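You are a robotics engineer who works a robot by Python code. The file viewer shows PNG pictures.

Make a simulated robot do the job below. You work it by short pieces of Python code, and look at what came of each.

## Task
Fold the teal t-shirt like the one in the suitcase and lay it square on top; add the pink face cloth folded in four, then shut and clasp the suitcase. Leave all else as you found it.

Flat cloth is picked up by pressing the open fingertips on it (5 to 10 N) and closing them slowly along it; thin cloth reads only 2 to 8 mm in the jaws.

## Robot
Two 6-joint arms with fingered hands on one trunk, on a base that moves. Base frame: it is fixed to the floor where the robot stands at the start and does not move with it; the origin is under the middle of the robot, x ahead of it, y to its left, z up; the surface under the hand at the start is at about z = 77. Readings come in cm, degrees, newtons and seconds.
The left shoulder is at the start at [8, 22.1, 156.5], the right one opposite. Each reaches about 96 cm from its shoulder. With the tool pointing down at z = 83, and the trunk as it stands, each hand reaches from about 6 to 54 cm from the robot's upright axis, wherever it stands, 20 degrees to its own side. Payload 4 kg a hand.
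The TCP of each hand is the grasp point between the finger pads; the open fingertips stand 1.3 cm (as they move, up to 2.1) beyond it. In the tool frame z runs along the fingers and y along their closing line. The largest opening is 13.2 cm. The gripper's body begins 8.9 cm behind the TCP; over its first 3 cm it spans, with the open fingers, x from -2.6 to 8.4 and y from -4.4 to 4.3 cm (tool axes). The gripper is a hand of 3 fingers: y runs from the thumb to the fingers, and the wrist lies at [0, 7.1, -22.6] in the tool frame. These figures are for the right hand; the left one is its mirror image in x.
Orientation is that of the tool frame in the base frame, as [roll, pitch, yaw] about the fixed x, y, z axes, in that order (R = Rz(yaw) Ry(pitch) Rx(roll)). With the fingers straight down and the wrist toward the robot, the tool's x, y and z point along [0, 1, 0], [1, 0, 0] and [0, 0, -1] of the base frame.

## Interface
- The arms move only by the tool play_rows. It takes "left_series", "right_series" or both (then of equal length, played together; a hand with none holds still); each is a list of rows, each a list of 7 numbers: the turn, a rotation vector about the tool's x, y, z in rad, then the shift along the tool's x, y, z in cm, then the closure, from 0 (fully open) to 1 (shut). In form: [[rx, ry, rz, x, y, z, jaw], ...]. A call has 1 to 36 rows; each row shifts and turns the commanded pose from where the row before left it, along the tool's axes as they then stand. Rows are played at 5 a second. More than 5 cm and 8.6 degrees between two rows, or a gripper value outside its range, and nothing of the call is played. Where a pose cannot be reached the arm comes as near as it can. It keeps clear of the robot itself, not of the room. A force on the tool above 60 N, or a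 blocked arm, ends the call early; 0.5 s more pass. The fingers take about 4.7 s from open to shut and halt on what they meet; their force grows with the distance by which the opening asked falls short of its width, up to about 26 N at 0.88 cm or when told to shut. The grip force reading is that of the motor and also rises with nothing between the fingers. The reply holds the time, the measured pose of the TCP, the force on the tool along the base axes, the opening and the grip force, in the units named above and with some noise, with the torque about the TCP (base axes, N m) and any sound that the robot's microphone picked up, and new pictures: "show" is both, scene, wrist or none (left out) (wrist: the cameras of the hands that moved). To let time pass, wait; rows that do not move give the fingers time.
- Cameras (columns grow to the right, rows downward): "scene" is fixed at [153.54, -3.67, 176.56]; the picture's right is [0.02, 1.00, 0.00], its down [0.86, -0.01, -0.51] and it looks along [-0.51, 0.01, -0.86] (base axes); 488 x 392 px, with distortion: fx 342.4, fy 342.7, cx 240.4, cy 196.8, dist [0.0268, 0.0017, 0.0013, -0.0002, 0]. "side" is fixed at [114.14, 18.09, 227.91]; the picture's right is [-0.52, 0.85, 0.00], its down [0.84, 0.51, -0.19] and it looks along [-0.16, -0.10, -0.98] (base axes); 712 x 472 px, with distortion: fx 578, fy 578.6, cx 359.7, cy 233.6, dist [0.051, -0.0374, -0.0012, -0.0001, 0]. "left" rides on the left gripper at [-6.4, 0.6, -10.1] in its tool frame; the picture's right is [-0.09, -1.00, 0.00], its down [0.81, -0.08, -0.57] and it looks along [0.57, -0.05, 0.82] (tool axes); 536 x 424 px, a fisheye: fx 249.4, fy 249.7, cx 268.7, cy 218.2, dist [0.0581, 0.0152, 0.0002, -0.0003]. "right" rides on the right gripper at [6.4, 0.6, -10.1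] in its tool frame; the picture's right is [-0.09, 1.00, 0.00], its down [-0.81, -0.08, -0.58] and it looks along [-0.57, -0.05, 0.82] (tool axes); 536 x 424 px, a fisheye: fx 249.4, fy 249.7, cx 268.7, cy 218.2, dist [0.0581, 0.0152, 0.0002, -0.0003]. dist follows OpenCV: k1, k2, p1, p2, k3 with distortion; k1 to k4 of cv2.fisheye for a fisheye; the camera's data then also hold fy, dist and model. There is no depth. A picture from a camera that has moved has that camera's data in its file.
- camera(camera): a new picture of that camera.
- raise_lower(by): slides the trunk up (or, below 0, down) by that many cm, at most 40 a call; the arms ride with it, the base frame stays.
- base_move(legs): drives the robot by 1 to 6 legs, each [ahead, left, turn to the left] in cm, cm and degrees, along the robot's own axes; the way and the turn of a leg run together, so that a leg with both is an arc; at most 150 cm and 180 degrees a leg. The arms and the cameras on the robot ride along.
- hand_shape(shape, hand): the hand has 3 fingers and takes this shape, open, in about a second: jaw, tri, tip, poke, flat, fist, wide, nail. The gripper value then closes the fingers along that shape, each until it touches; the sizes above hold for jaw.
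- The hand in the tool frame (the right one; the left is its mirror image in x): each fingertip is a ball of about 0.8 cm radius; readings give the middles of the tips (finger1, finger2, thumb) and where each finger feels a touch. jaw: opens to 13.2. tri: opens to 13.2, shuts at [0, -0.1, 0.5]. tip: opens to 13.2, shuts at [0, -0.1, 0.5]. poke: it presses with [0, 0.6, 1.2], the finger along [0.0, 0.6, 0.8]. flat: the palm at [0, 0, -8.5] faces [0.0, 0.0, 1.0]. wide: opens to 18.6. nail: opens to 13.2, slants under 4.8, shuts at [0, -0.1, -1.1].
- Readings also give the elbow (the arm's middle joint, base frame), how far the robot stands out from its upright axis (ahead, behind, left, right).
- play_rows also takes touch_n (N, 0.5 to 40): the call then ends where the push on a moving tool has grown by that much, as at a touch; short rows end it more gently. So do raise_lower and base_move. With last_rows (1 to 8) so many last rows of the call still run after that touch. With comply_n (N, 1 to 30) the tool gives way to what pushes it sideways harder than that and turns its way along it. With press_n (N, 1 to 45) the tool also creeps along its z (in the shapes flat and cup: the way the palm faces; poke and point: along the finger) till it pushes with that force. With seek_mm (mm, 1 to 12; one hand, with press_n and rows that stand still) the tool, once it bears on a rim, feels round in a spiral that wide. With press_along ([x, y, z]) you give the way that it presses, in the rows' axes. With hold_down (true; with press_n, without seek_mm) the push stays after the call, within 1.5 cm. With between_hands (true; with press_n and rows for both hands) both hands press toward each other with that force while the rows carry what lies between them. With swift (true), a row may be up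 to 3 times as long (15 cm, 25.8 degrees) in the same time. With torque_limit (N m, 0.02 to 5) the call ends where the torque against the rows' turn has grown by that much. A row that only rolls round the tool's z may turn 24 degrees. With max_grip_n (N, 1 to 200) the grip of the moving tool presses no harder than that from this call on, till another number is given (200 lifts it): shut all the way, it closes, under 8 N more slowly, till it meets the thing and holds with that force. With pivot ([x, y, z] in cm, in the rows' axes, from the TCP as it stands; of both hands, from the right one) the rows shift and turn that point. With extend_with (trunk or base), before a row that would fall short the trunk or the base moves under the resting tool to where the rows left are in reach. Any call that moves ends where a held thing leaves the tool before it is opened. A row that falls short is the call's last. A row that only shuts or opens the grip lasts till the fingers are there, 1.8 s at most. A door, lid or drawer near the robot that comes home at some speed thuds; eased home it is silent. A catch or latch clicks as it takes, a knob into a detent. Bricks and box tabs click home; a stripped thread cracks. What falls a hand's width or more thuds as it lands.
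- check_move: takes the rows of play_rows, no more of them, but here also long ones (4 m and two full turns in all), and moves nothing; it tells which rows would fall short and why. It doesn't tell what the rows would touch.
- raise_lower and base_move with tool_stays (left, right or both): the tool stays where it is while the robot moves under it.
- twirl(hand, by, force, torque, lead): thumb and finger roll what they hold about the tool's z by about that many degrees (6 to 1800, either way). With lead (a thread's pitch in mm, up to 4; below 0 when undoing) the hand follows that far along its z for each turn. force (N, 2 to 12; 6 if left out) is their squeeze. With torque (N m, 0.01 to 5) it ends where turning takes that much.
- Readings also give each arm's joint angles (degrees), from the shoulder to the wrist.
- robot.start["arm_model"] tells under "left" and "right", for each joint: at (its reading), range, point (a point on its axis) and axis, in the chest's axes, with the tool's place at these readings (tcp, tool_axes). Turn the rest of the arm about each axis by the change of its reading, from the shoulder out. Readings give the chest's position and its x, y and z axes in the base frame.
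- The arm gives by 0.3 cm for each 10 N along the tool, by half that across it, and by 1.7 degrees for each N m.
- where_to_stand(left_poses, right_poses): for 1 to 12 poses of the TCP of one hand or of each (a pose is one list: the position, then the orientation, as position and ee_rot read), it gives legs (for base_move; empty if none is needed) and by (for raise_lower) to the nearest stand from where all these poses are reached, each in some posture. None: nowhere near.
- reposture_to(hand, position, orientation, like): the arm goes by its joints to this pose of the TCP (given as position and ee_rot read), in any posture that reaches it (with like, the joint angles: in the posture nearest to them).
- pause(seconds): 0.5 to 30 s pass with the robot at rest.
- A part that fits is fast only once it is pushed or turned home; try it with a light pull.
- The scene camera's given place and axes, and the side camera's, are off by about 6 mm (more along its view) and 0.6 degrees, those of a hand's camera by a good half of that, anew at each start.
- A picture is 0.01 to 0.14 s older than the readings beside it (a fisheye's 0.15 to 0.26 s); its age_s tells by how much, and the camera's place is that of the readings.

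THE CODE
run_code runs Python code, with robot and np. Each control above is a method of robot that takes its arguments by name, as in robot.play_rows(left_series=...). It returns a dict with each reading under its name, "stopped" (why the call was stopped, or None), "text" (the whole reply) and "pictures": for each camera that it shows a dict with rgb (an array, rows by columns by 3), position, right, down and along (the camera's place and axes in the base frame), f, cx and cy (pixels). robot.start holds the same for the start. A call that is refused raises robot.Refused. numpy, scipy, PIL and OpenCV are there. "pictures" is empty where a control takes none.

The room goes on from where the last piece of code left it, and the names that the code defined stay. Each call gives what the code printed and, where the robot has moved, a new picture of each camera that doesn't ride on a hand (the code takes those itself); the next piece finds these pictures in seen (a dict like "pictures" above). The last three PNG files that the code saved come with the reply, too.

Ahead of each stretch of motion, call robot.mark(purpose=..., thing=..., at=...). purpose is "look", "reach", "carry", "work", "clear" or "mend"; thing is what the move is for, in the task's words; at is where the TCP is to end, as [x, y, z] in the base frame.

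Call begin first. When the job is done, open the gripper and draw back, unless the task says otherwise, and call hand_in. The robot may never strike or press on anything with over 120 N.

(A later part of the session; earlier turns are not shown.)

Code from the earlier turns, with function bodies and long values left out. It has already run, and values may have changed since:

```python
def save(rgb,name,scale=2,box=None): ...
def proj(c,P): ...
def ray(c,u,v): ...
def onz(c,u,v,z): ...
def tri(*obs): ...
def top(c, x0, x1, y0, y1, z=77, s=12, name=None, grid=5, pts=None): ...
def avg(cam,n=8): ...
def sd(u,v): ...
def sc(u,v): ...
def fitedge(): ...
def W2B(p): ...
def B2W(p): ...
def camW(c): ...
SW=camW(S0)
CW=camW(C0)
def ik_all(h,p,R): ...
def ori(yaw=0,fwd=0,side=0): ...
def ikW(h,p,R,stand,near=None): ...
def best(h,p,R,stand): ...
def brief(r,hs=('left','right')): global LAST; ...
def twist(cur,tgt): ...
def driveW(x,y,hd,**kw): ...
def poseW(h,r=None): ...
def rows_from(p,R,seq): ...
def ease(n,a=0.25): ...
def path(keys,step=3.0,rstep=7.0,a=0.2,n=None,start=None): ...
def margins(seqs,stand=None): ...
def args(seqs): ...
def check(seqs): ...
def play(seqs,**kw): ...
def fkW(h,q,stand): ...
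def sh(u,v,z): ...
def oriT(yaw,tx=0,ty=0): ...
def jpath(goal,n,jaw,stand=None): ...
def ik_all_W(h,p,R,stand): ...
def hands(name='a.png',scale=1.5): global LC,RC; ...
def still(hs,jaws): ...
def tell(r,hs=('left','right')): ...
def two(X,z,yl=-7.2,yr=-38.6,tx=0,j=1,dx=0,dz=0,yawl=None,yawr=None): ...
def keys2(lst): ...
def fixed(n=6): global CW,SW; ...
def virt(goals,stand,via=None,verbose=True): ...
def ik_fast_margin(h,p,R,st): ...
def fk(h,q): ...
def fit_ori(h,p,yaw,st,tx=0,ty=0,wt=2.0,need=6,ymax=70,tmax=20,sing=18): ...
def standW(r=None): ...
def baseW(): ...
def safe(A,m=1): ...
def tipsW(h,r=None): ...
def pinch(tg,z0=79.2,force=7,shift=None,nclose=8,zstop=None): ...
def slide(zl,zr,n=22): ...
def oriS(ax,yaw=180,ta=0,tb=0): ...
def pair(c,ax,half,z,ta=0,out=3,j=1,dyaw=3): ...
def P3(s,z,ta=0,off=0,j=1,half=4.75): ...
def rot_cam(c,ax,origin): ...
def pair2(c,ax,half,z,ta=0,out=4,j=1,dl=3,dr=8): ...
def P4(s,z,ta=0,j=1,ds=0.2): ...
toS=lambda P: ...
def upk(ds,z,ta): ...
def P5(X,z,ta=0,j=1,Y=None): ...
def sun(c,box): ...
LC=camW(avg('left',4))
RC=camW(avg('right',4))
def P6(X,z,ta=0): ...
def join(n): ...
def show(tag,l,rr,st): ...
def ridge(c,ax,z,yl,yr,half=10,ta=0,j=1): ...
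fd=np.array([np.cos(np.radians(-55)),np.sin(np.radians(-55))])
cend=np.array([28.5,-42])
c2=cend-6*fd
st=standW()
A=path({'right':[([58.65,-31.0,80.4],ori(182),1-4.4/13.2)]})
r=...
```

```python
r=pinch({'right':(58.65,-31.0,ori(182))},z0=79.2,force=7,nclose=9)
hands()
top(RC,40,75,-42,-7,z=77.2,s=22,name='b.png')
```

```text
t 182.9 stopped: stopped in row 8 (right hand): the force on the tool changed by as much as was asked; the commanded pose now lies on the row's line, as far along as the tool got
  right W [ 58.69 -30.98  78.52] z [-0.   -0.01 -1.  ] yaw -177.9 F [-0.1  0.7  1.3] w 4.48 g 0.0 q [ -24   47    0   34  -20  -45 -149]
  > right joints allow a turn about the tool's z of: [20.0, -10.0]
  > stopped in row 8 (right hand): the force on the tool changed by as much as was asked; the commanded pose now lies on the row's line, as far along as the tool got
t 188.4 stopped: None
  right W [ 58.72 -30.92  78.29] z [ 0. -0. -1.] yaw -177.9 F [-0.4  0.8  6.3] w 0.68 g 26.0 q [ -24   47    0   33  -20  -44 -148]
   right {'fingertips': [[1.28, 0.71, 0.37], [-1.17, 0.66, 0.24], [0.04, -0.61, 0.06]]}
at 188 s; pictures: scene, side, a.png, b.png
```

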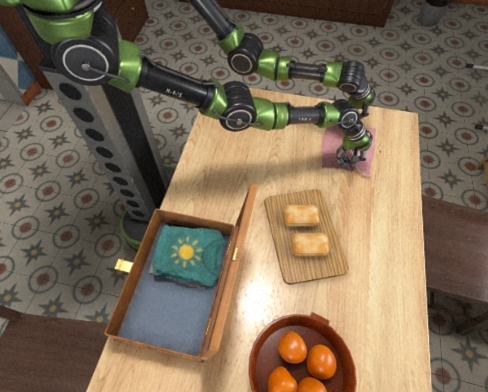

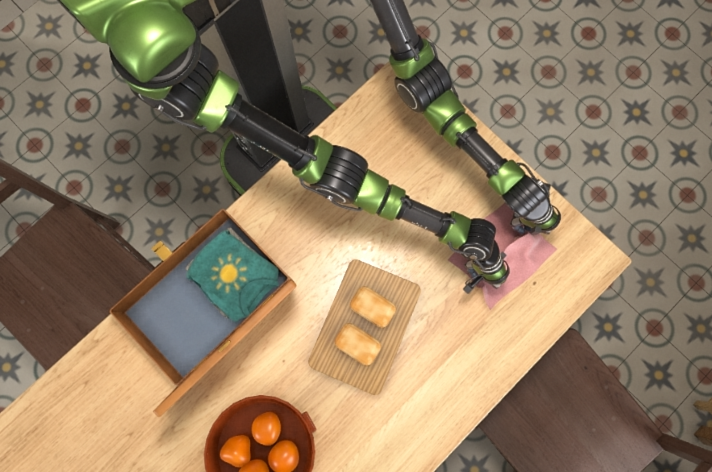

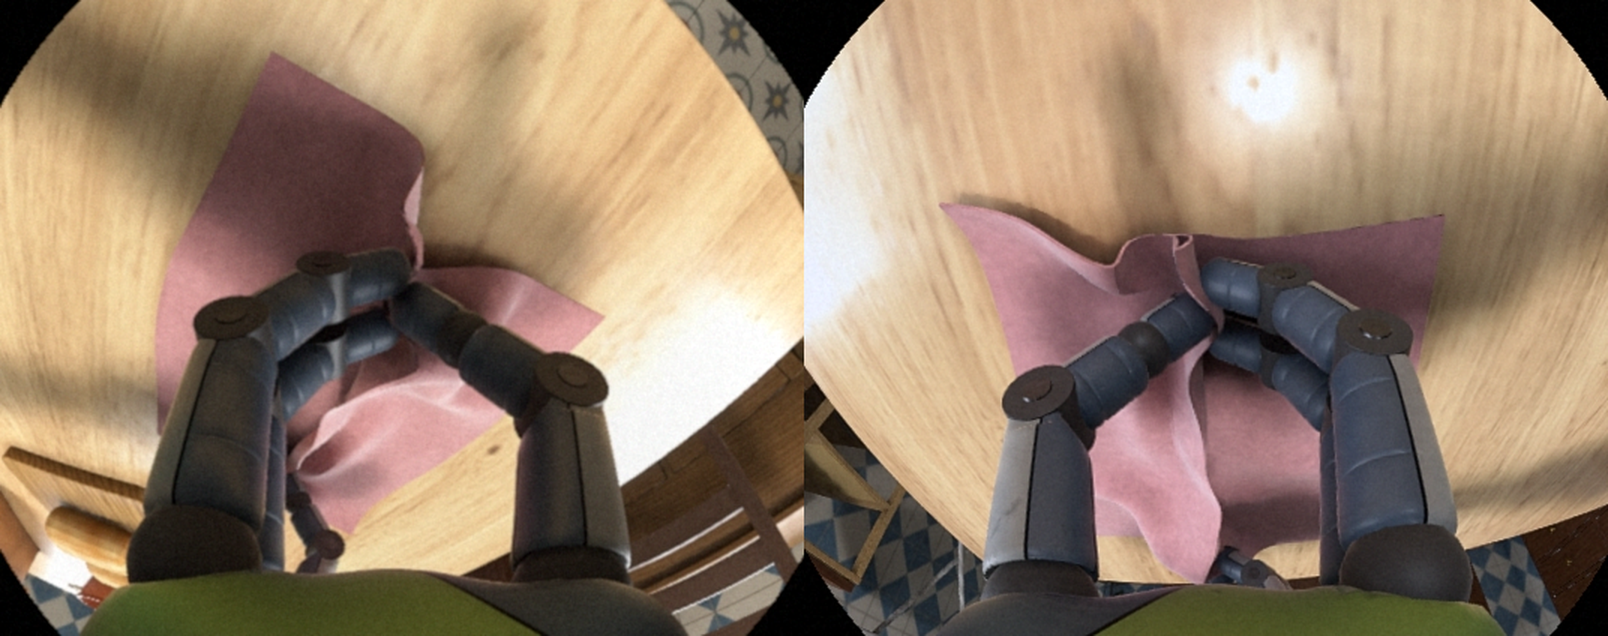

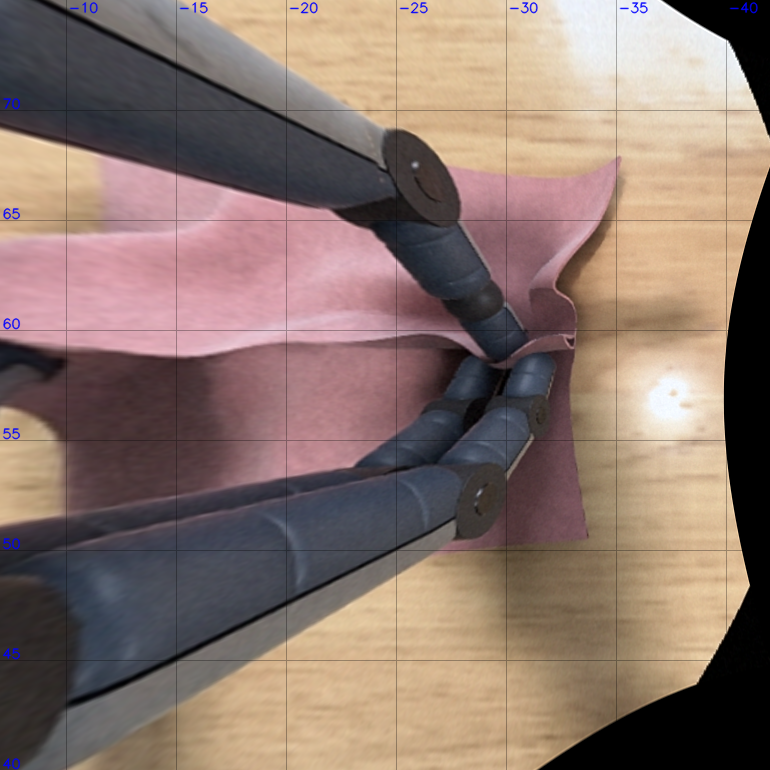

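```python
robot.mark(purpose='work',thing='pink face cloth',at=W2B([58.6,-22.5,93]).tolist())
r=robot.raise_lower(by=14); brief(r); print(standW())
hands()
```

```text
t 190.6 stopped: None
  left W [ 58.38 -14.06  94.83] z [-0.  0. -1.] yaw -153.9 F [-0.2 -0.  -1.5] w 0.76 g 25.6 q [  -5   34    0   62  -22  -61 -144]
  right W [ 58.63 -30.93  91.85] z [ 0.   -0.01 -1.  ] yaw -177.9 F [-0.1  0.4 -0.8] w 0.64 g 25.8 q [ -24   47    0   32  -21  -43 -148]
(np.float64(-14.000581571713871), np.float64(-34.43355653506889), -0.10000000000000853, np.float64(147.01999999999995))
at 191 s; pictures: scene, side, a.png
```

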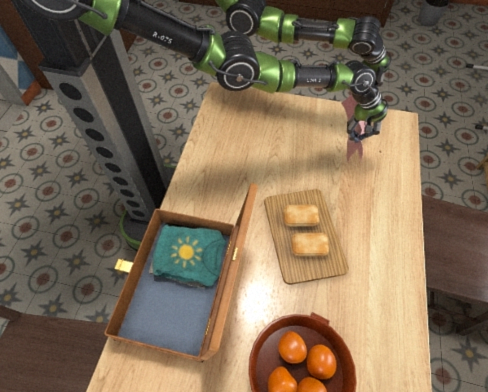

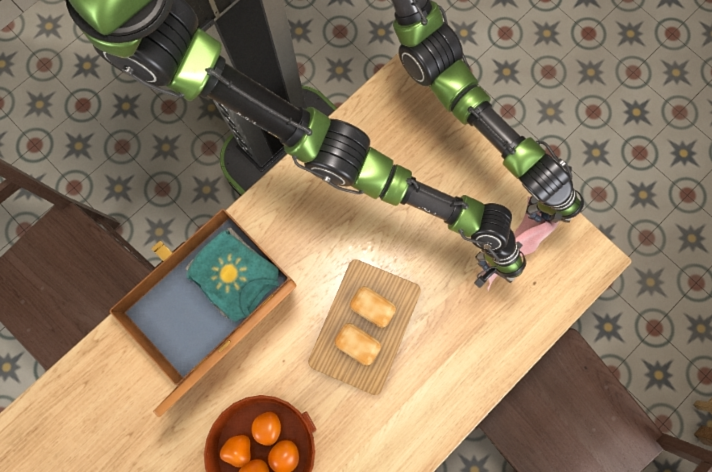

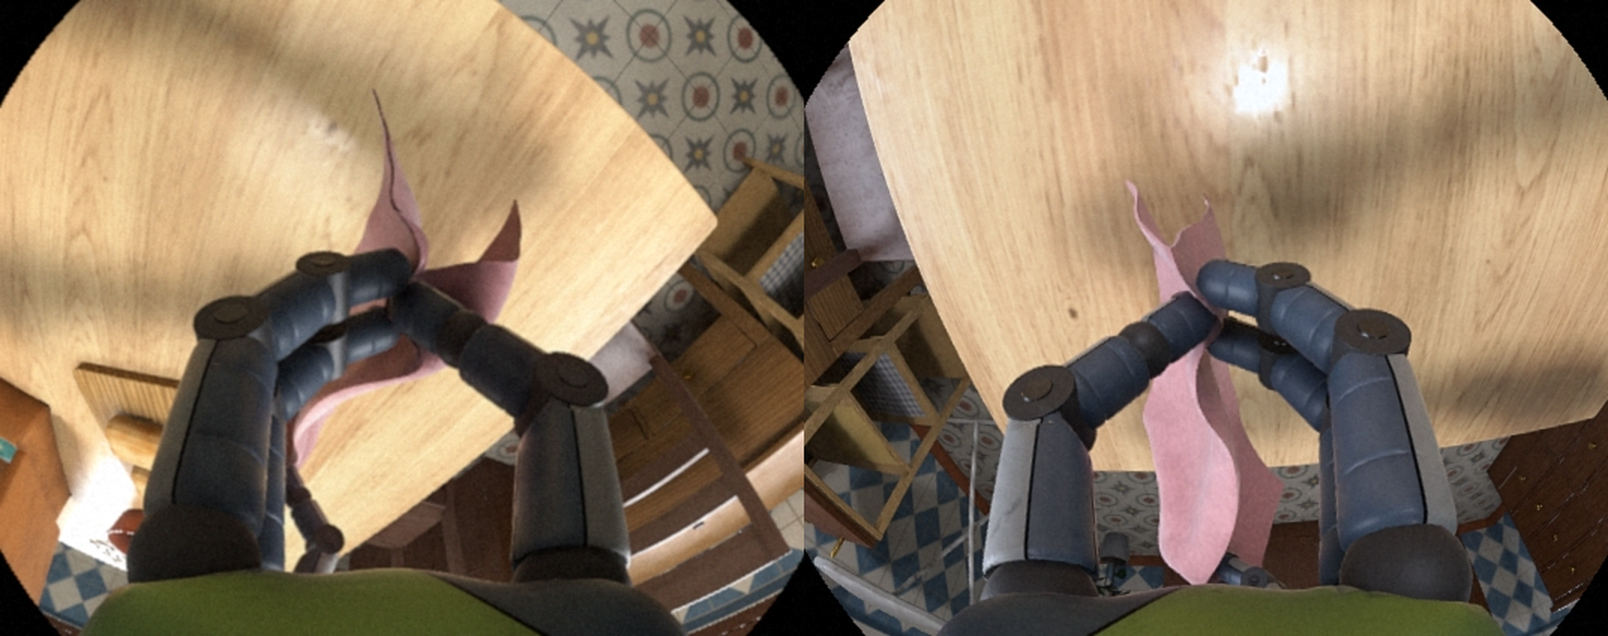

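```python
fixed(6)
save(CW['rgb'],'b.png',8,box=(325,75,405,175))
save(SW['rgb'],'c.png',6,box=(460,170,600,310))
save(np.hstack([LC['rgb'][30:380,150:400],RC['rgb'][70:420,160:410]]),'a.png',3)
print(LC['position'],RC['position'],CW['position'],SW['position'])
```

```text
[ 55.15210611  -8.4688365  104.95      ] [ 58.36563413 -37.31496688 102.09      ] [  37.40257981 -109.65481119  176.56      ] [ 49.83624352 -66.20163252 227.91      ]
at 192 s; pictures: b.png, c.png, a.png
```

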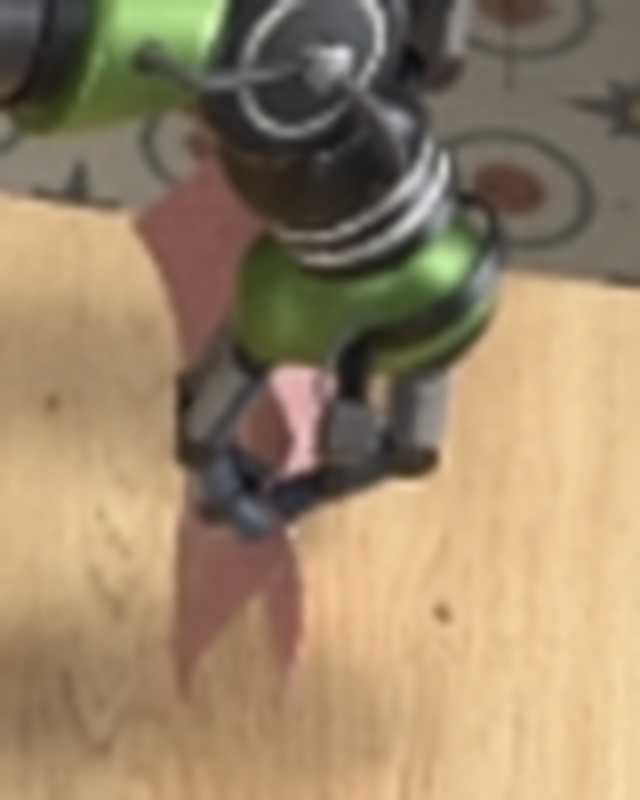

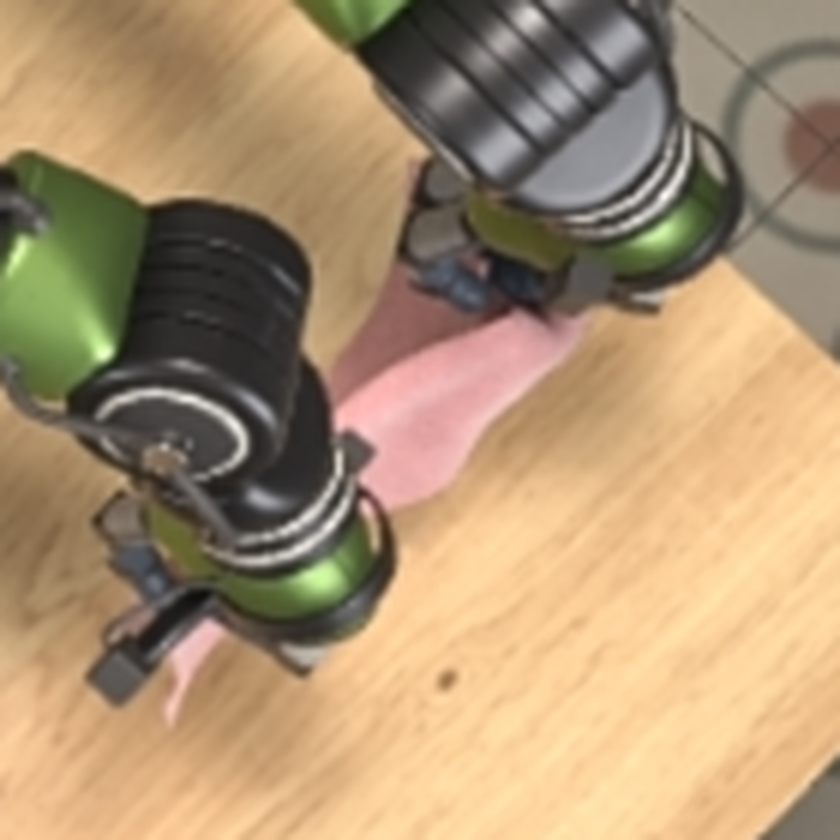

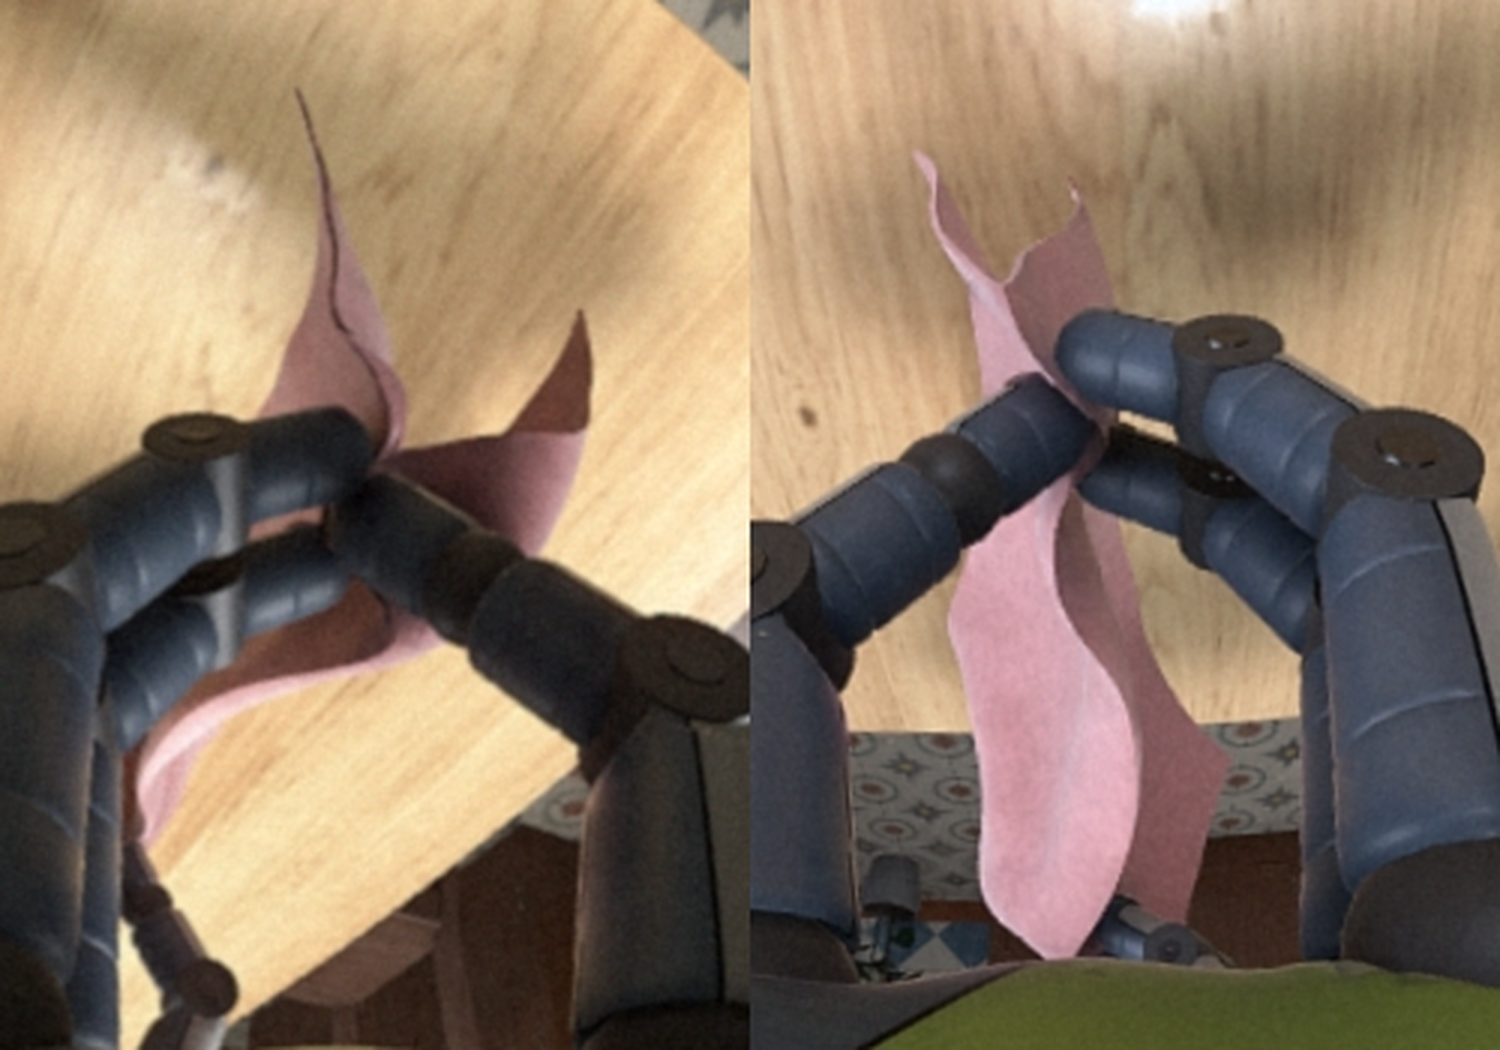

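```python
o=-0.5
print('R near',tri((RC,267.7+o,130+o),(CW,348.25+o,162.9+o)))
print('R far',tri((RC,215.7+o,120.7+o),(CW,360.9+o,163.1+o),(SW,488.3+o,290.8+o)))
print('L near',tri((LC,249.3+o,59.3+o),(RC,320+o,325+o),(CW,341.9+o,102.8+o),(SW,528.7+o,196.7+o)))
for z in (86,84,83,82): print('L far at z',z,onz(LC,343.7+o,133.7+o,z))
print(fd,cend,c2)
st=standW()
def rk(s,z,yl,yr,ax=35,half=9.3,dz=1.2,j=1,c=None,ta=0):
    cc=(np.array(cend[:2]) if c is None else np.array(c))-s*np.array(fd[:2])
    l,r=ridge(cc,ax,z,yl,yr,half=half,ta=ta,j=j)
    return (l[0]+[0,0,dz/2],l[1],j),(r[0]-[0,0,dz/2],r[1],j)
for s,z,yl,yr in [(18,91.5,185,150),(18,91.5,175,140),(18,91.5,170,130),(10,86,175,140),(10,86,168,130),(0,79.2,168,132),(0,79.2,160,128),(0,79.2,155,125)]:
    l,r=rk(s,z,yl,yr); show((s,z,yl,yr,l[0].round(1),r[0].round(1)),l,r,st)
```

```text
R near (array([ 58.58, -31.16,  78.71]), [0.3, 0.3])
R far (array([ 62.28, -33.46,  82.76]), [0.46, 0.69, 0.29])
L near (array([53.31, -9.1 , 85.16]), [0.42, 0.3, 0.53, 0.31])
L far at z 86 [62.75326178 -9.81363625 86.        ]
L far at z 84 [63.55549457 -9.95556763 84.        ]
L far at z 83 [ 63.95661096 -10.02653331  83.        ]
L far at z 82 [ 64.35772736 -10.097499    82.        ]
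[ 0.57357644 -0.81915204] [ 28.5 -42. ] [ 25.05854138 -37.08508773]
(18, 91.5, 185, 150, array([ 25.8, -21.9,  92.1]), array([ 10.6, -32.6,  90.9])) [ -22.  -17.    0.  121.  -18.  -68. -152.] [ -68.  -13.    0.  115.  -41. -105.  -92.]
    [20, 10] every row is in reach
(18, 91.5, 175, 140, array([ 25.8, -21.9,  92.1]), array([ 10.6, -32.6,  90.9])) [ -19.  -17.    0.  121.  -10.  -65. -164.] [ -68.  -11.    0.  114.  -41. -111.  -85.]
    [7, 3] every row is in reach
(18, 91.5, 170, 130, array([ 25.8, -21.9,  92.1]), array([ 10.6, -32.6,  90.9])) [ -18.  -17.    0.  121.   -6.  -64. -171.] [ -67.   -9.    0.  112.  -40. -117.  -77.]
    [0, -2] right hand would fall short: row 1 (row 1: joint 5 at its end (1 is at the shoulder); short by 1.1 cm and 1.0 degrees; the last pose is in reach with the trunk moved by 5.0 cm; with extend_with the robot looks for a place from which the rows are in reach)
(10, 86, 175, 140, array([ 30.4, -28.5,  86.6]), array([ 15.1, -39.1,  85.4])) [ -27.   -7.    0.  103.  -17.  -59. -154.] [-54. -17.   0. 109. -40. -94. -89.]
    [18, 20] every row is in reach
(10, 86, 168, 130, array([ 30.4, -28.5,  86.6]), array([ 15.1, -39.1,  85.4])) [ -26.   -8.    0.  103.  -11.  -57. -163.] [ -53.  -15.    0.  108.  -40. -101.  -82.]
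    [8, 14] every row is in reach
(0, 79.2, 168, 132, array([ 36.1, -36.7,  79.8]), array([ 20.9, -47.3,  78.6])) [ -32.    8.    0.   75.  -18.  -46. -151.] [-33. -16.   0.  97. -41. -77. -92.]
    [21, 37] every row is in reach
(0, 79.2, 160, 128, array([ 36.1, -36.7,  79.8]), array([ 20.9, -47.3,  78.6])) [ -31.    7.    0.   76.  -10.  -44. -164.] [-33. -15.   0.  97. -41. -80. -89.]
    [8, 34] every row is in reach
(0, 79.2, 155, 125, array([ 36.1, -36.7,  79.8]), array([ 20.9, -47.3,  78.6])) [ -30.    7.    0.   76.   -5.  -43. -172.] [-33. -14.   0.  96. -41. -82. -86.]
    [0, 32] every row is in reach
at 192 s; pictures: scene, side
```

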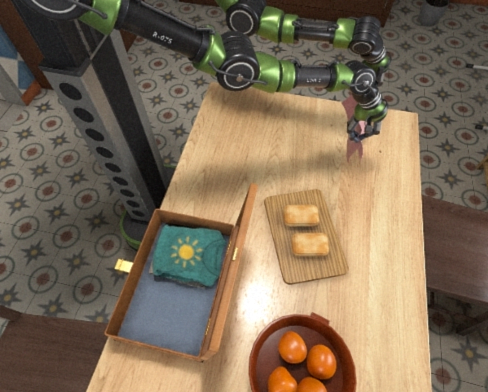

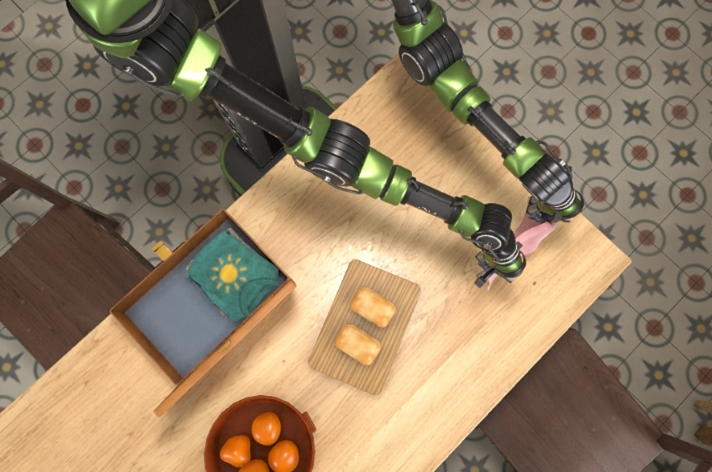

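```python
H=8.65
k1=rk(0,92.6,198,170,ax=70,half=H,dz=2.0,c=(42,-22.5))
k2=rk(0,92.0,187,153,ax=47,half=H,dz=1.4,c=(26,-24))
k3=rk(18,91.0,179,144,half=H)
A=path(keys2([k1,k2,k3]),step=2.6)
margins(A); check(A)
print([round(float(np.linalg.norm(a[0]-b[0])),1) for a,b in zip(A['left'],A['right'])])
```

```text
left 22 margins [27, 26, 24, 23, 21, 20, 19, 17, 16, 15, 14, 12, 12, 11, 10, 10, 10, 10, 11, 12, 13, 14]
   max joint step [3. 3. 0. 5. 1. 1. 2.] end q [ -21.  -18.    0.  121.  -14.  -65. -158.]
right 22 margins [24, 24, 25, 27, 28, 31, 33, 35, 38, 41, 38, 35, 31, 28, 25, 22, 18, 15, 12, 9, 8, 7]
   max joint step [3. 5. 0. 8. 2. 4. 4.] end q [ -68.  -11.    0.  113.  -41. -108.  -88.]
n 22 max step [(np.float64(2.14), np.float64(2.2)), (np.float64(2.55), np.float64(2.5))]
every row is in reach
left fingertips at the last pose, as now bent (base frame): [[63.9, 4.7, 91.2], [66.1, 4.0, 91.2], [65.3, 5.5, 91.5]]
right fingertips at the last pose, as now bent (base frame): [[71.6, -12.5, 90.1], [70.1, -10.6, 90.1], [71.7, -10.8, 90.3]]
[17.1, 17.1, 17.0, 17.0, 17.0, 17.1, 17.1, 17.2, 17.4, 17.5, 17.6, 17.6, 17.5, 17.5, 17.4, 17.4, 17.4, 17.3, 17.3, 17.3, 17.3, 17.3]
at 192 s; pictures: scene, side
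```

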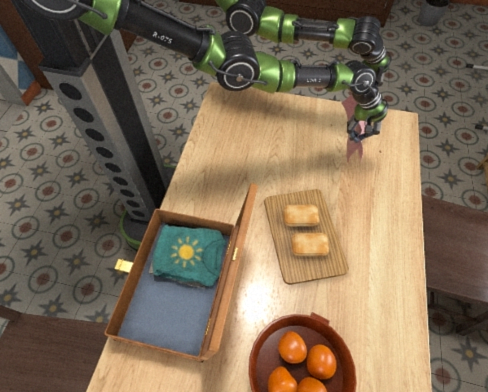

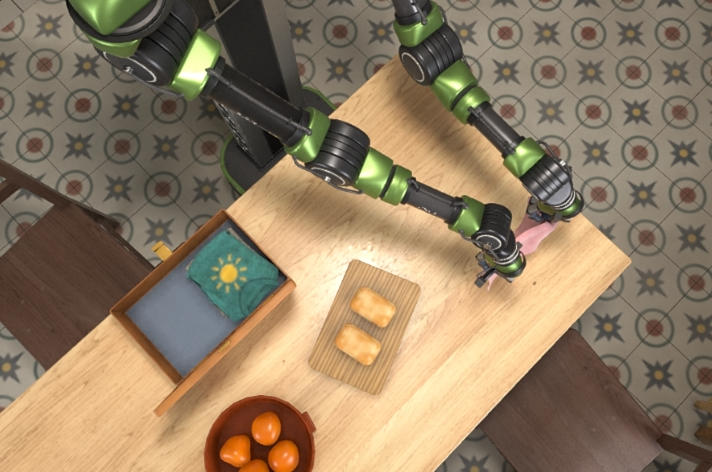

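```python
robot.mark(purpose='work',thing='pink face cloth',at=W2B(k3[1][0]).tolist())
r=play(A); hands(); fixed(4)
top(SW,-5,55,-60,0,z=77,s=13,name='b.png')
```

```text
t 197.6 stopped: None
  left W [ 25.34 -22.28  91.55] z [ 0.  0. -1.] yaw 179.3 F [-0.   0.6 -0.5] w 0.72 g 26.0 q [ -22  -18    0  120  -15  -65 -157]
  right W [ 11.09 -32.09  90.5 ] z [ 0. -0. -1.] yaw 143.7 F [0.6 0.2 0. ] w 0.6 g 25.8 q [ -68  -11    0  113  -41 -108  -87]
  > left joints allow a turn about the tool's z of: [10.0, -40.0]
  > right joints allow a turn about the tool's z of: [10.0, -80.0]
at 198 s; pictures: scene, side, a.png, b.png
```

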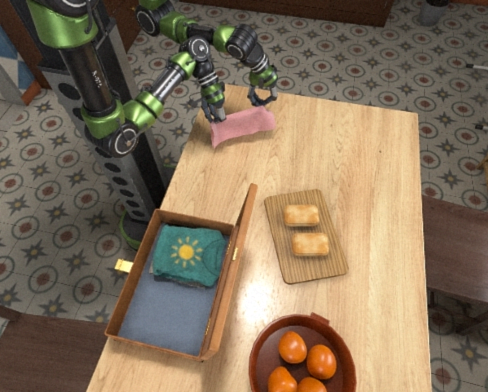

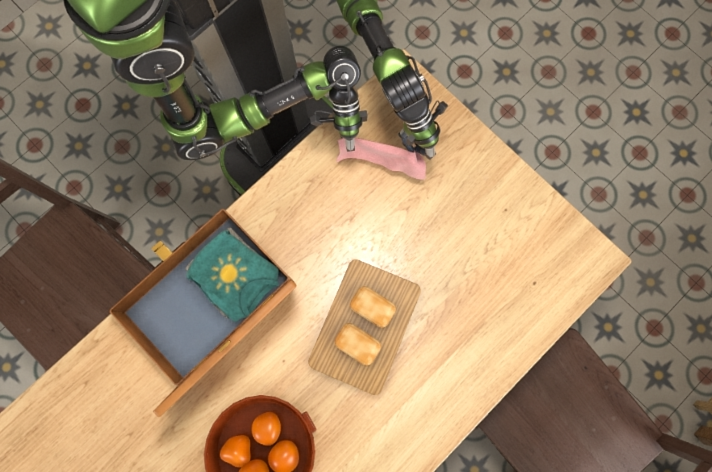

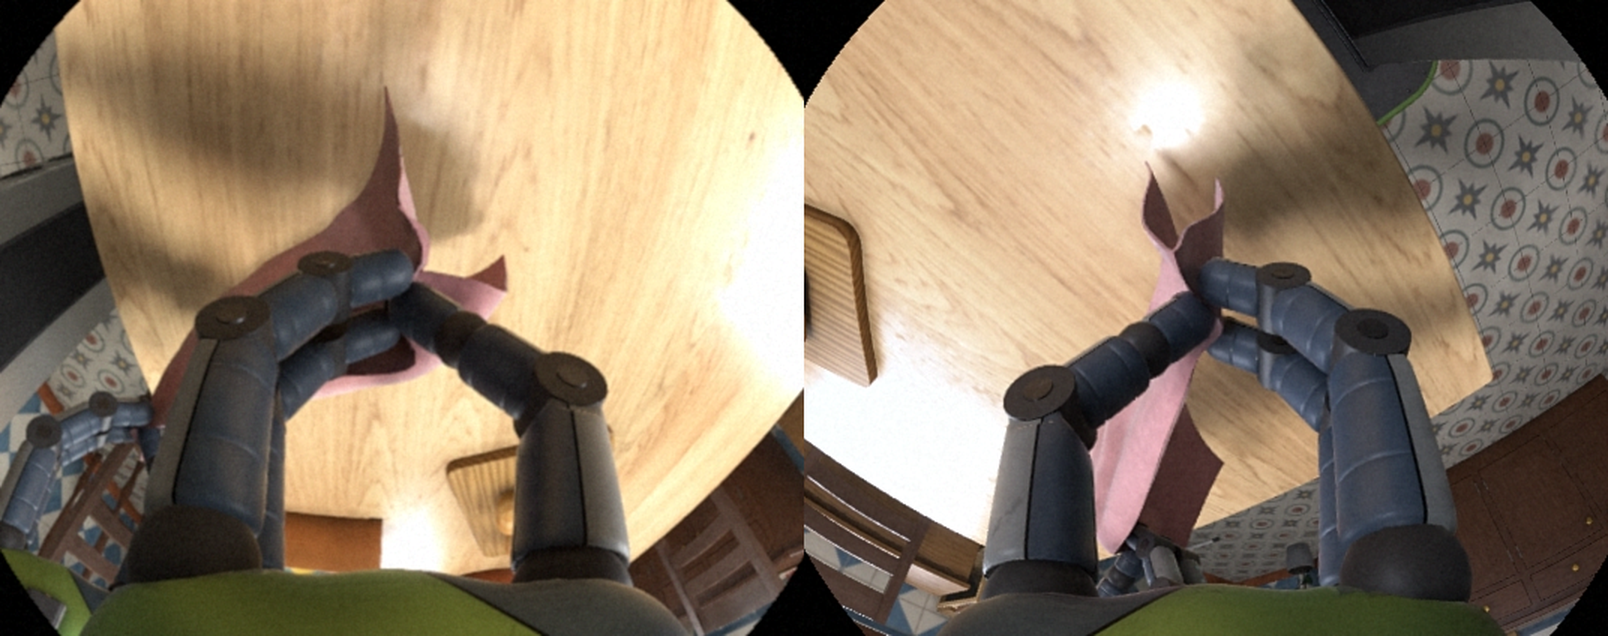

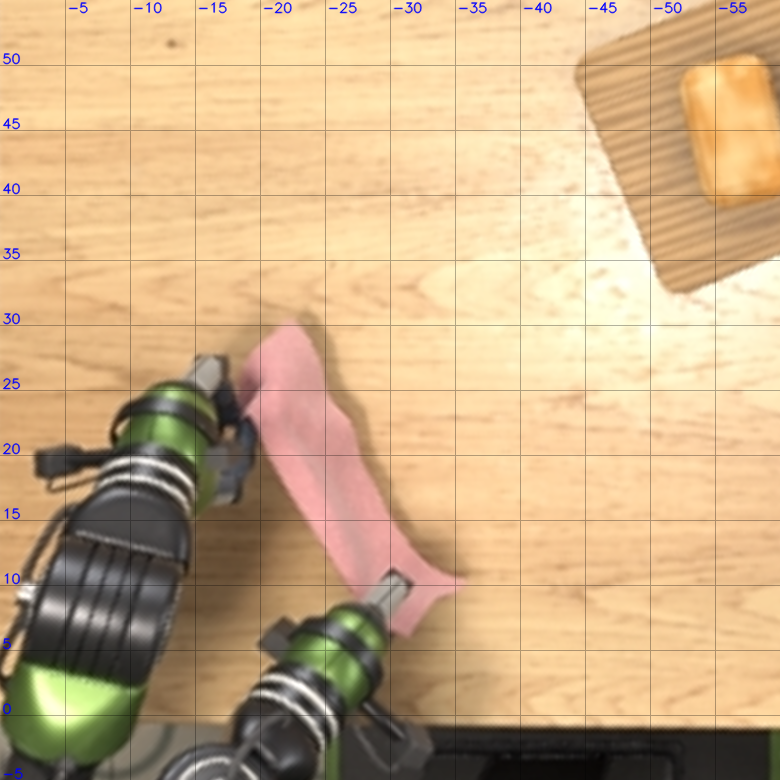

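```python
ks=[rk(13,87.4,174,138,half=H),rk(6,82.9,168,133,half=H,dz=1.0,ta=-6),rk(0,80.0,163,129,half=H,dz=.6,ta=-14),rk(-2,79.3,162,128,half=H,dz=.3,ta=-18)]
A=path(keys2(ks),step=1.4)
margins(A); check(A)
for h in A: print(h,A[h][-1][0].round(1))
# fold 2 poses for the strip that will lie there
c2=np.array(cend[:2])+(2+2.0-6.15)*np.array(fd[:2]); print(c2)
for z in (78.4,83):
    l,r=pair2(c2,35,4.7,z,0,out=4,dl=0,dr=22); show(('f2',z),l,r,standW())
for dr in (10,15,18): 
    l,r=pair2(c2,35,4.7,78.4,0,out=4,dl=0,dr=dr); show(('f2 dr',dr),l,r,standW())
```

```text
left 20 margins [14, 14, 14, 14, 14, 14, 14, 14, 14, 14, 14, 14, 14, 13, 13, 13, 13, 14, 14, 14]
   max joint step [1. 3. 0. 6. 1. 1. 0.] end q [ -36.   23.    0.   54.  -20.  -56. -157.]
right 20 margins [7, 8, 9, 11, 12, 14, 16, 18, 21, 23, 25, 28, 30, 32, 34, 36, 37, 38, 38, 39]
   max joint step [4. 1. 0. 1. 2. 2. 3.] end q [ -15.  -11.    0.   96.  -21.  -76. -110.]
n 20 max step [(np.float64(1.38), np.float64(2.0)), (np.float64(1.38), np.float64(2.0))]
every row is in reach
left fingertips at the last pose, as now bent (base frame): [[82.6, 12.2, 79.6], [84.4, 10.7, 79.2], [84.1, 12.4, 79.4]]
right fingertips at the last pose, as now bent (base frame): [[89.9, -5.3, 78.9], [88.9, -3.1, 79.0], [90.4, -3.7, 78.8]]
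left [ 36.7 -38.7  79.4]
right [ 22.6 -48.6  79.1]
[ 27.26681066 -40.2388231 ]
('f2', 78.4) [-47.  -1.   0.  83. -41. -76. -88.] [ -17.   -8.    0.   90.    0.  -43. -174.]
    [39, -2] left hand would fall short: row 1 (row 1: the arm would meet the other arm; short by 11.3 cm and 21.0 degrees; no clear posture reaches the last pose from here; it does with the base -7.1 cm ahead and -7.1 to the left; it does with the tool turned by [-12.0, -27.0, -2.0] degrees about the base axes; with extend_with the robot looks for a place from which the rows are in reach) | right hand would fall short: row 1 (ro
('f2', 83) [-47.  -3.   0.  92. -40. -82. -93.] [ -17.   -9.    0.   99.    0.  -51. -174.]
    [33, -2] left hand would fall short: row 1 (row 1: the arm would meet the other arm; short by 9.6 cm and 21.0 degrees; no clear posture reaches the last pose from here; it does with the base -7.1 cm ahead and -7.1 to the left; it does with the tool turned by [-12.0, -27.0, -2.0] degrees about the base axes; with extend_with the robot looks for a place from which the rows are in reach) | right hand would fall short: row 1 (row
('f2 dr', 10) [-47.  -1.   0.  83. -41. -76. -88.] [-15.  -7.   0.  90.  14. -44. 165.]
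    [39, 7] left hand would fall short: row 1 (row 1: the arm would meet the other arm; short by 9.1 cm and 16.0 degrees; no clear posture reaches the last pose from here; it does with the base -7.1 cm ahead and -7.1 to the left; it does with the tool turned by [-12.0, -27.0, -2.0] degrees about the base axes; with extend_with the robot looks for a place from which the rows are in reach) | right hand would fall short: row 1 (row
('f2 dr', 15) [-47.  -1.   0.  83. -41. -76. -88.] [-16.  -8.   0.  90.   8. -44. 173.]
    [39, -1] left hand would fall short: row 1 (row 1: the arm would meet the other arm; short by 9.5 cm and 17.0 degrees; no clear posture reaches the last pose from here; it does with the base -7.1 cm ahead and -7.1 to the left; it does with the tool turned by [-12.0, -27.0, -2.0] degrees about the base axes; with extend_with the robot looks for a place from which the rows are in reach) | right hand would fall short: row 1 (row
('f2 dr', 18) [-47.  -1.   0.  83. -41. -76. -88.] [-17.  -8.   0.  90.   5. -43. 179.]
    [39, -6] left hand would fall short: row 1 (row 1: the arm would meet the other arm; short by 10.3 cm and 19.0 degrees; no clear posture reaches the last pose from here; it does with the base -7.1 cm ahead and -7.1 to the left; it does with the tool turned by [-12.0, -27.0, -2.0] degrees about the base axes; with extend_with the robot looks for a place from which the rows are in reach) | right hand would fall short: row 1 (ro
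at 198 s; pictures: scene, side
```

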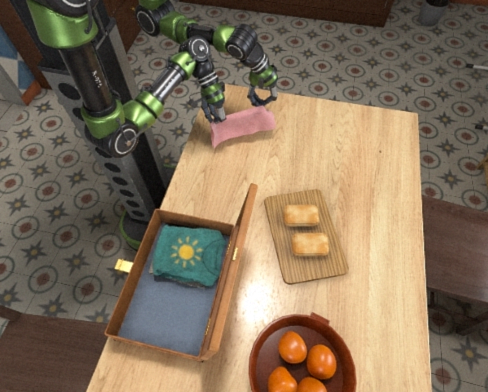

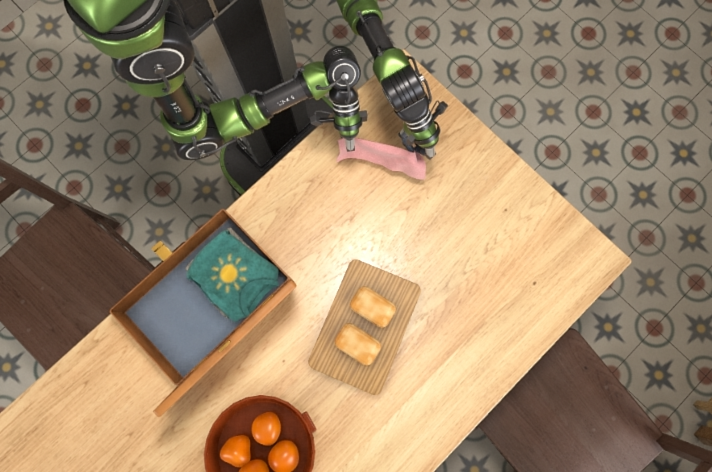

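```python
for st in [(-14,-50,0,147),(-14,-57,0,147),(-16,-60,0,147),(-16,-58,10,147),(-20,-62,0,147),(-24,-62,-6,147)]:
    for dl,dr in ((3,8),(0,15)):
        l,r=pair2(c2,35,4.7,78.4,0,out=4,dl=dl,dr=dr); show((st,dl,dr),l,r,st)
```

```text
((-14, -50, 0, 147), 3, 8) [ -25.  -15.    0.   96.  -38.  -63. -103.] [ -37.    3.    0.   79.   -5.  -42. -166.]
    [50, 6] left hand would fall short: row 1 (row 1: the arm would meet the other arm; short by 6.3 cm and 19.0 degrees; another posture of the arm reaches the last pose; with extend_with the robot looks for a place from which the rows are in reach) | right hand would fall short: row 1 (row 1: the arm would meet the other arm; short by 10.4 cm and 30.0 degrees; another posture of the arm reaches the last pose; with extend_with 
((-14, -50, 0, 147), 0, 15) [ -25.  -16.    0.   97.  -37.  -61. -106.] [ -38.    3.    0.   78.  -12.  -44. -154.]
    [50, 17] left hand would fall short: row 1 (row 1: the arm would meet the other arm; short by 7.1 cm and 19.0 degrees; another posture of the arm reaches the last pose; with extend_with the robot looks for a place from which the rows are in reach)
((-14, -57, 0, 147), 3, 8) [ -10.  -18.    0.   99.  -33.  -54. -117.] [ -45.   10.    0.   69.  -12.  -41. -154.]
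    [47, 17] right hand would fall short: row 1 (row 1: the arm would meet the other arm; short by 11.5 cm and 30.0 degrees; the last pose is in reach with the trunk moved by -20.0 cm; with extend_with the robot looks for a place from which the rows are in reach)
((-14, -57, 0, 147), 0, 15) [ -10.  -19.    0.   99.  -32.  -52. -120.] [ -46.   11.    0.   69.  -19.  -44. -143.]
    [47, 28] right hand would fall short: row 1 (row 1: the arm would meet the other arm; short by 12.8 cm and 29.0 degrees; the last pose is in reach with the trunk moved by -20.0 cm; with extend_with the robot looks for a place from which the rows are in reach)
((-16, -60, 0, 147), 3, 8) [  -3.  -16.    0.   97.  -30.  -51. -125.] [ -45.   17.    0.   60.  -14.  -39. -152.]
    [47, 19] right hand would fall short: row 1 (row 1: the arm would meet the other arm; short by 12.7 cm and 30.0 degrees; the last pose is in reach with the trunk moved by -25.0 cm; with extend_with the robot looks for a place from which the rows are in reach)
((-16, -60, 0, 147), 0, 15) [  -3.  -16.    0.   97.  -28.  -49. -128.] [ -46.   17.    0.   59.  -21.  -41. -141.]
    [43, 31] left hand would fall short: row 1 (row 1: the arm would meet the other arm; short by 8.9 cm and 18.0 degrees; another posture of the arm reaches the last pose; with extend_with the robot looks for a place from which the rows are in reach) | right hand would fall short: row 1 (row 1: the arm would meet the other arm; short by 16.0 cm and 33.0 degrees; the last pose is in reach with the trunk moved by -25.0 cm; with ex
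((-16, -58, 10, 147), 3, 8) [ -18.  -10.    0.   92.  -32.  -54. -120.] [ -36.    8.    0.   73.  -13.  -42. -153.]
    [52, 18] every row is in reach
((-16, -58, 10, 147), 0, 15) [ -18.  -10.    0.   92.  -30.  -52. -123.] [ -37.    8.    0.   72.  -20.  -45. -142.]
    [48, 29] every row is in reach
((-20, -62, 0, 147), 3, 8) [   1.  -10.    0.   92.  -27.  -50. -130.] [ -44.   26.    0.   46.  -14.  -34. -153.]
    [42, 19] right hand would fall short: row 1 (row 1: the arm would meet the other arm; short by 19.3 cm and 39.0 degrees; the last pose is in reach with the trunk moved by -20.0 cm; with extend_with the robot looks for a place from which the rows are in reach)
((-20, -62, 0, 147), 0, 15) [   2.  -10.    0.   92.  -25.  -48. -134.] [ -45.   27.    0.   45.  -21.  -36. -140.]
    [38, 31] right hand would fall short: row 1 (row 1: the arm would meet the other arm; short by 19.9 cm and 36.0 degrees; the last pose is in reach with the trunk moved by -25.0 cm; with extend_with the robot looks for a place from which the rows are in reach)
((-24, -62, -6, 147), 3, 8) [   9.   -8.    0.   89.  -26.  -49. -132.] None
    [40, -99] right hand would fall short: row 1 (row 1: the arm would meet the other arm; short by 25.7 cm and 50.0 degrees; the last pose is in reach with the trunk moved by -25.0 cm; with extend_with the robot looks for a place from which the rows are in reach)
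((-24, -62, -6, 147), 0, 15) [   9.   -8.    0.   90.  -24.  -47. -136.] None
    [36, -99] right hand would fall short: row 1 (row 1: the arm would meet the other arm; short by 28.1 cm and 49.0 degrees; the last pose is in reach with the trunk moved by -25.0 cm; with extend_with the robot looks for a place from which the rows are in reach)
at 198 s; pictures: scene, side
```

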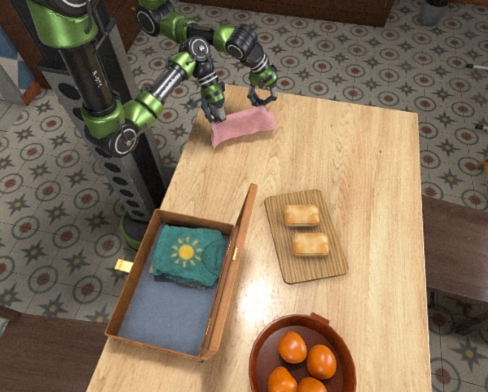

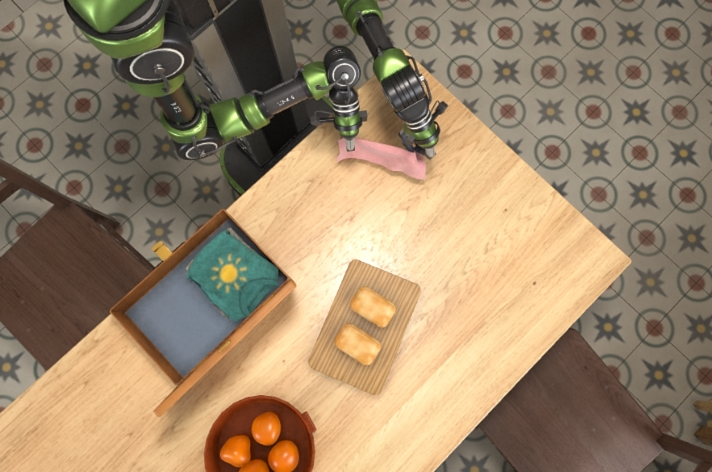

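```python
robot.mark(purpose='work',thing='pink face cloth',at=W2B(ks[-1][1][0]).tolist())
r=play(A); hands(); fixed(4)
top(SW,5,50,-60,-15,z=77.3,s=18,name='b.png')
top(CW,5,50,-60,-15,z=77.3,s=18,name='c.png')
```

```text
t 202.2 stopped: None
  left W [ 36.62 -38.83  79.46] z [-0.17  0.25 -0.95] yaw 162.8 F [ 0.2 -1.1 -0.7] w 0.72 g 26.1 q [ -37   22    0   55  -20  -56 -158]
  right W [ 22.6  -48.54  79.13] z [-0.18  0.26 -0.95] yaw 128.2 F [-0.1  0.2  0.2] w 0.6 g 26.6 q [ -15  -12    0   96  -20  -76 -109]
  > left joints allow a turn about the tool's z of: [10.0, -50.0]
  > right joints allow a turn about the tool's z of: [40.0, -50.0]
at 202 s; pictures: scene, side, a.png, b.png, c.png
```

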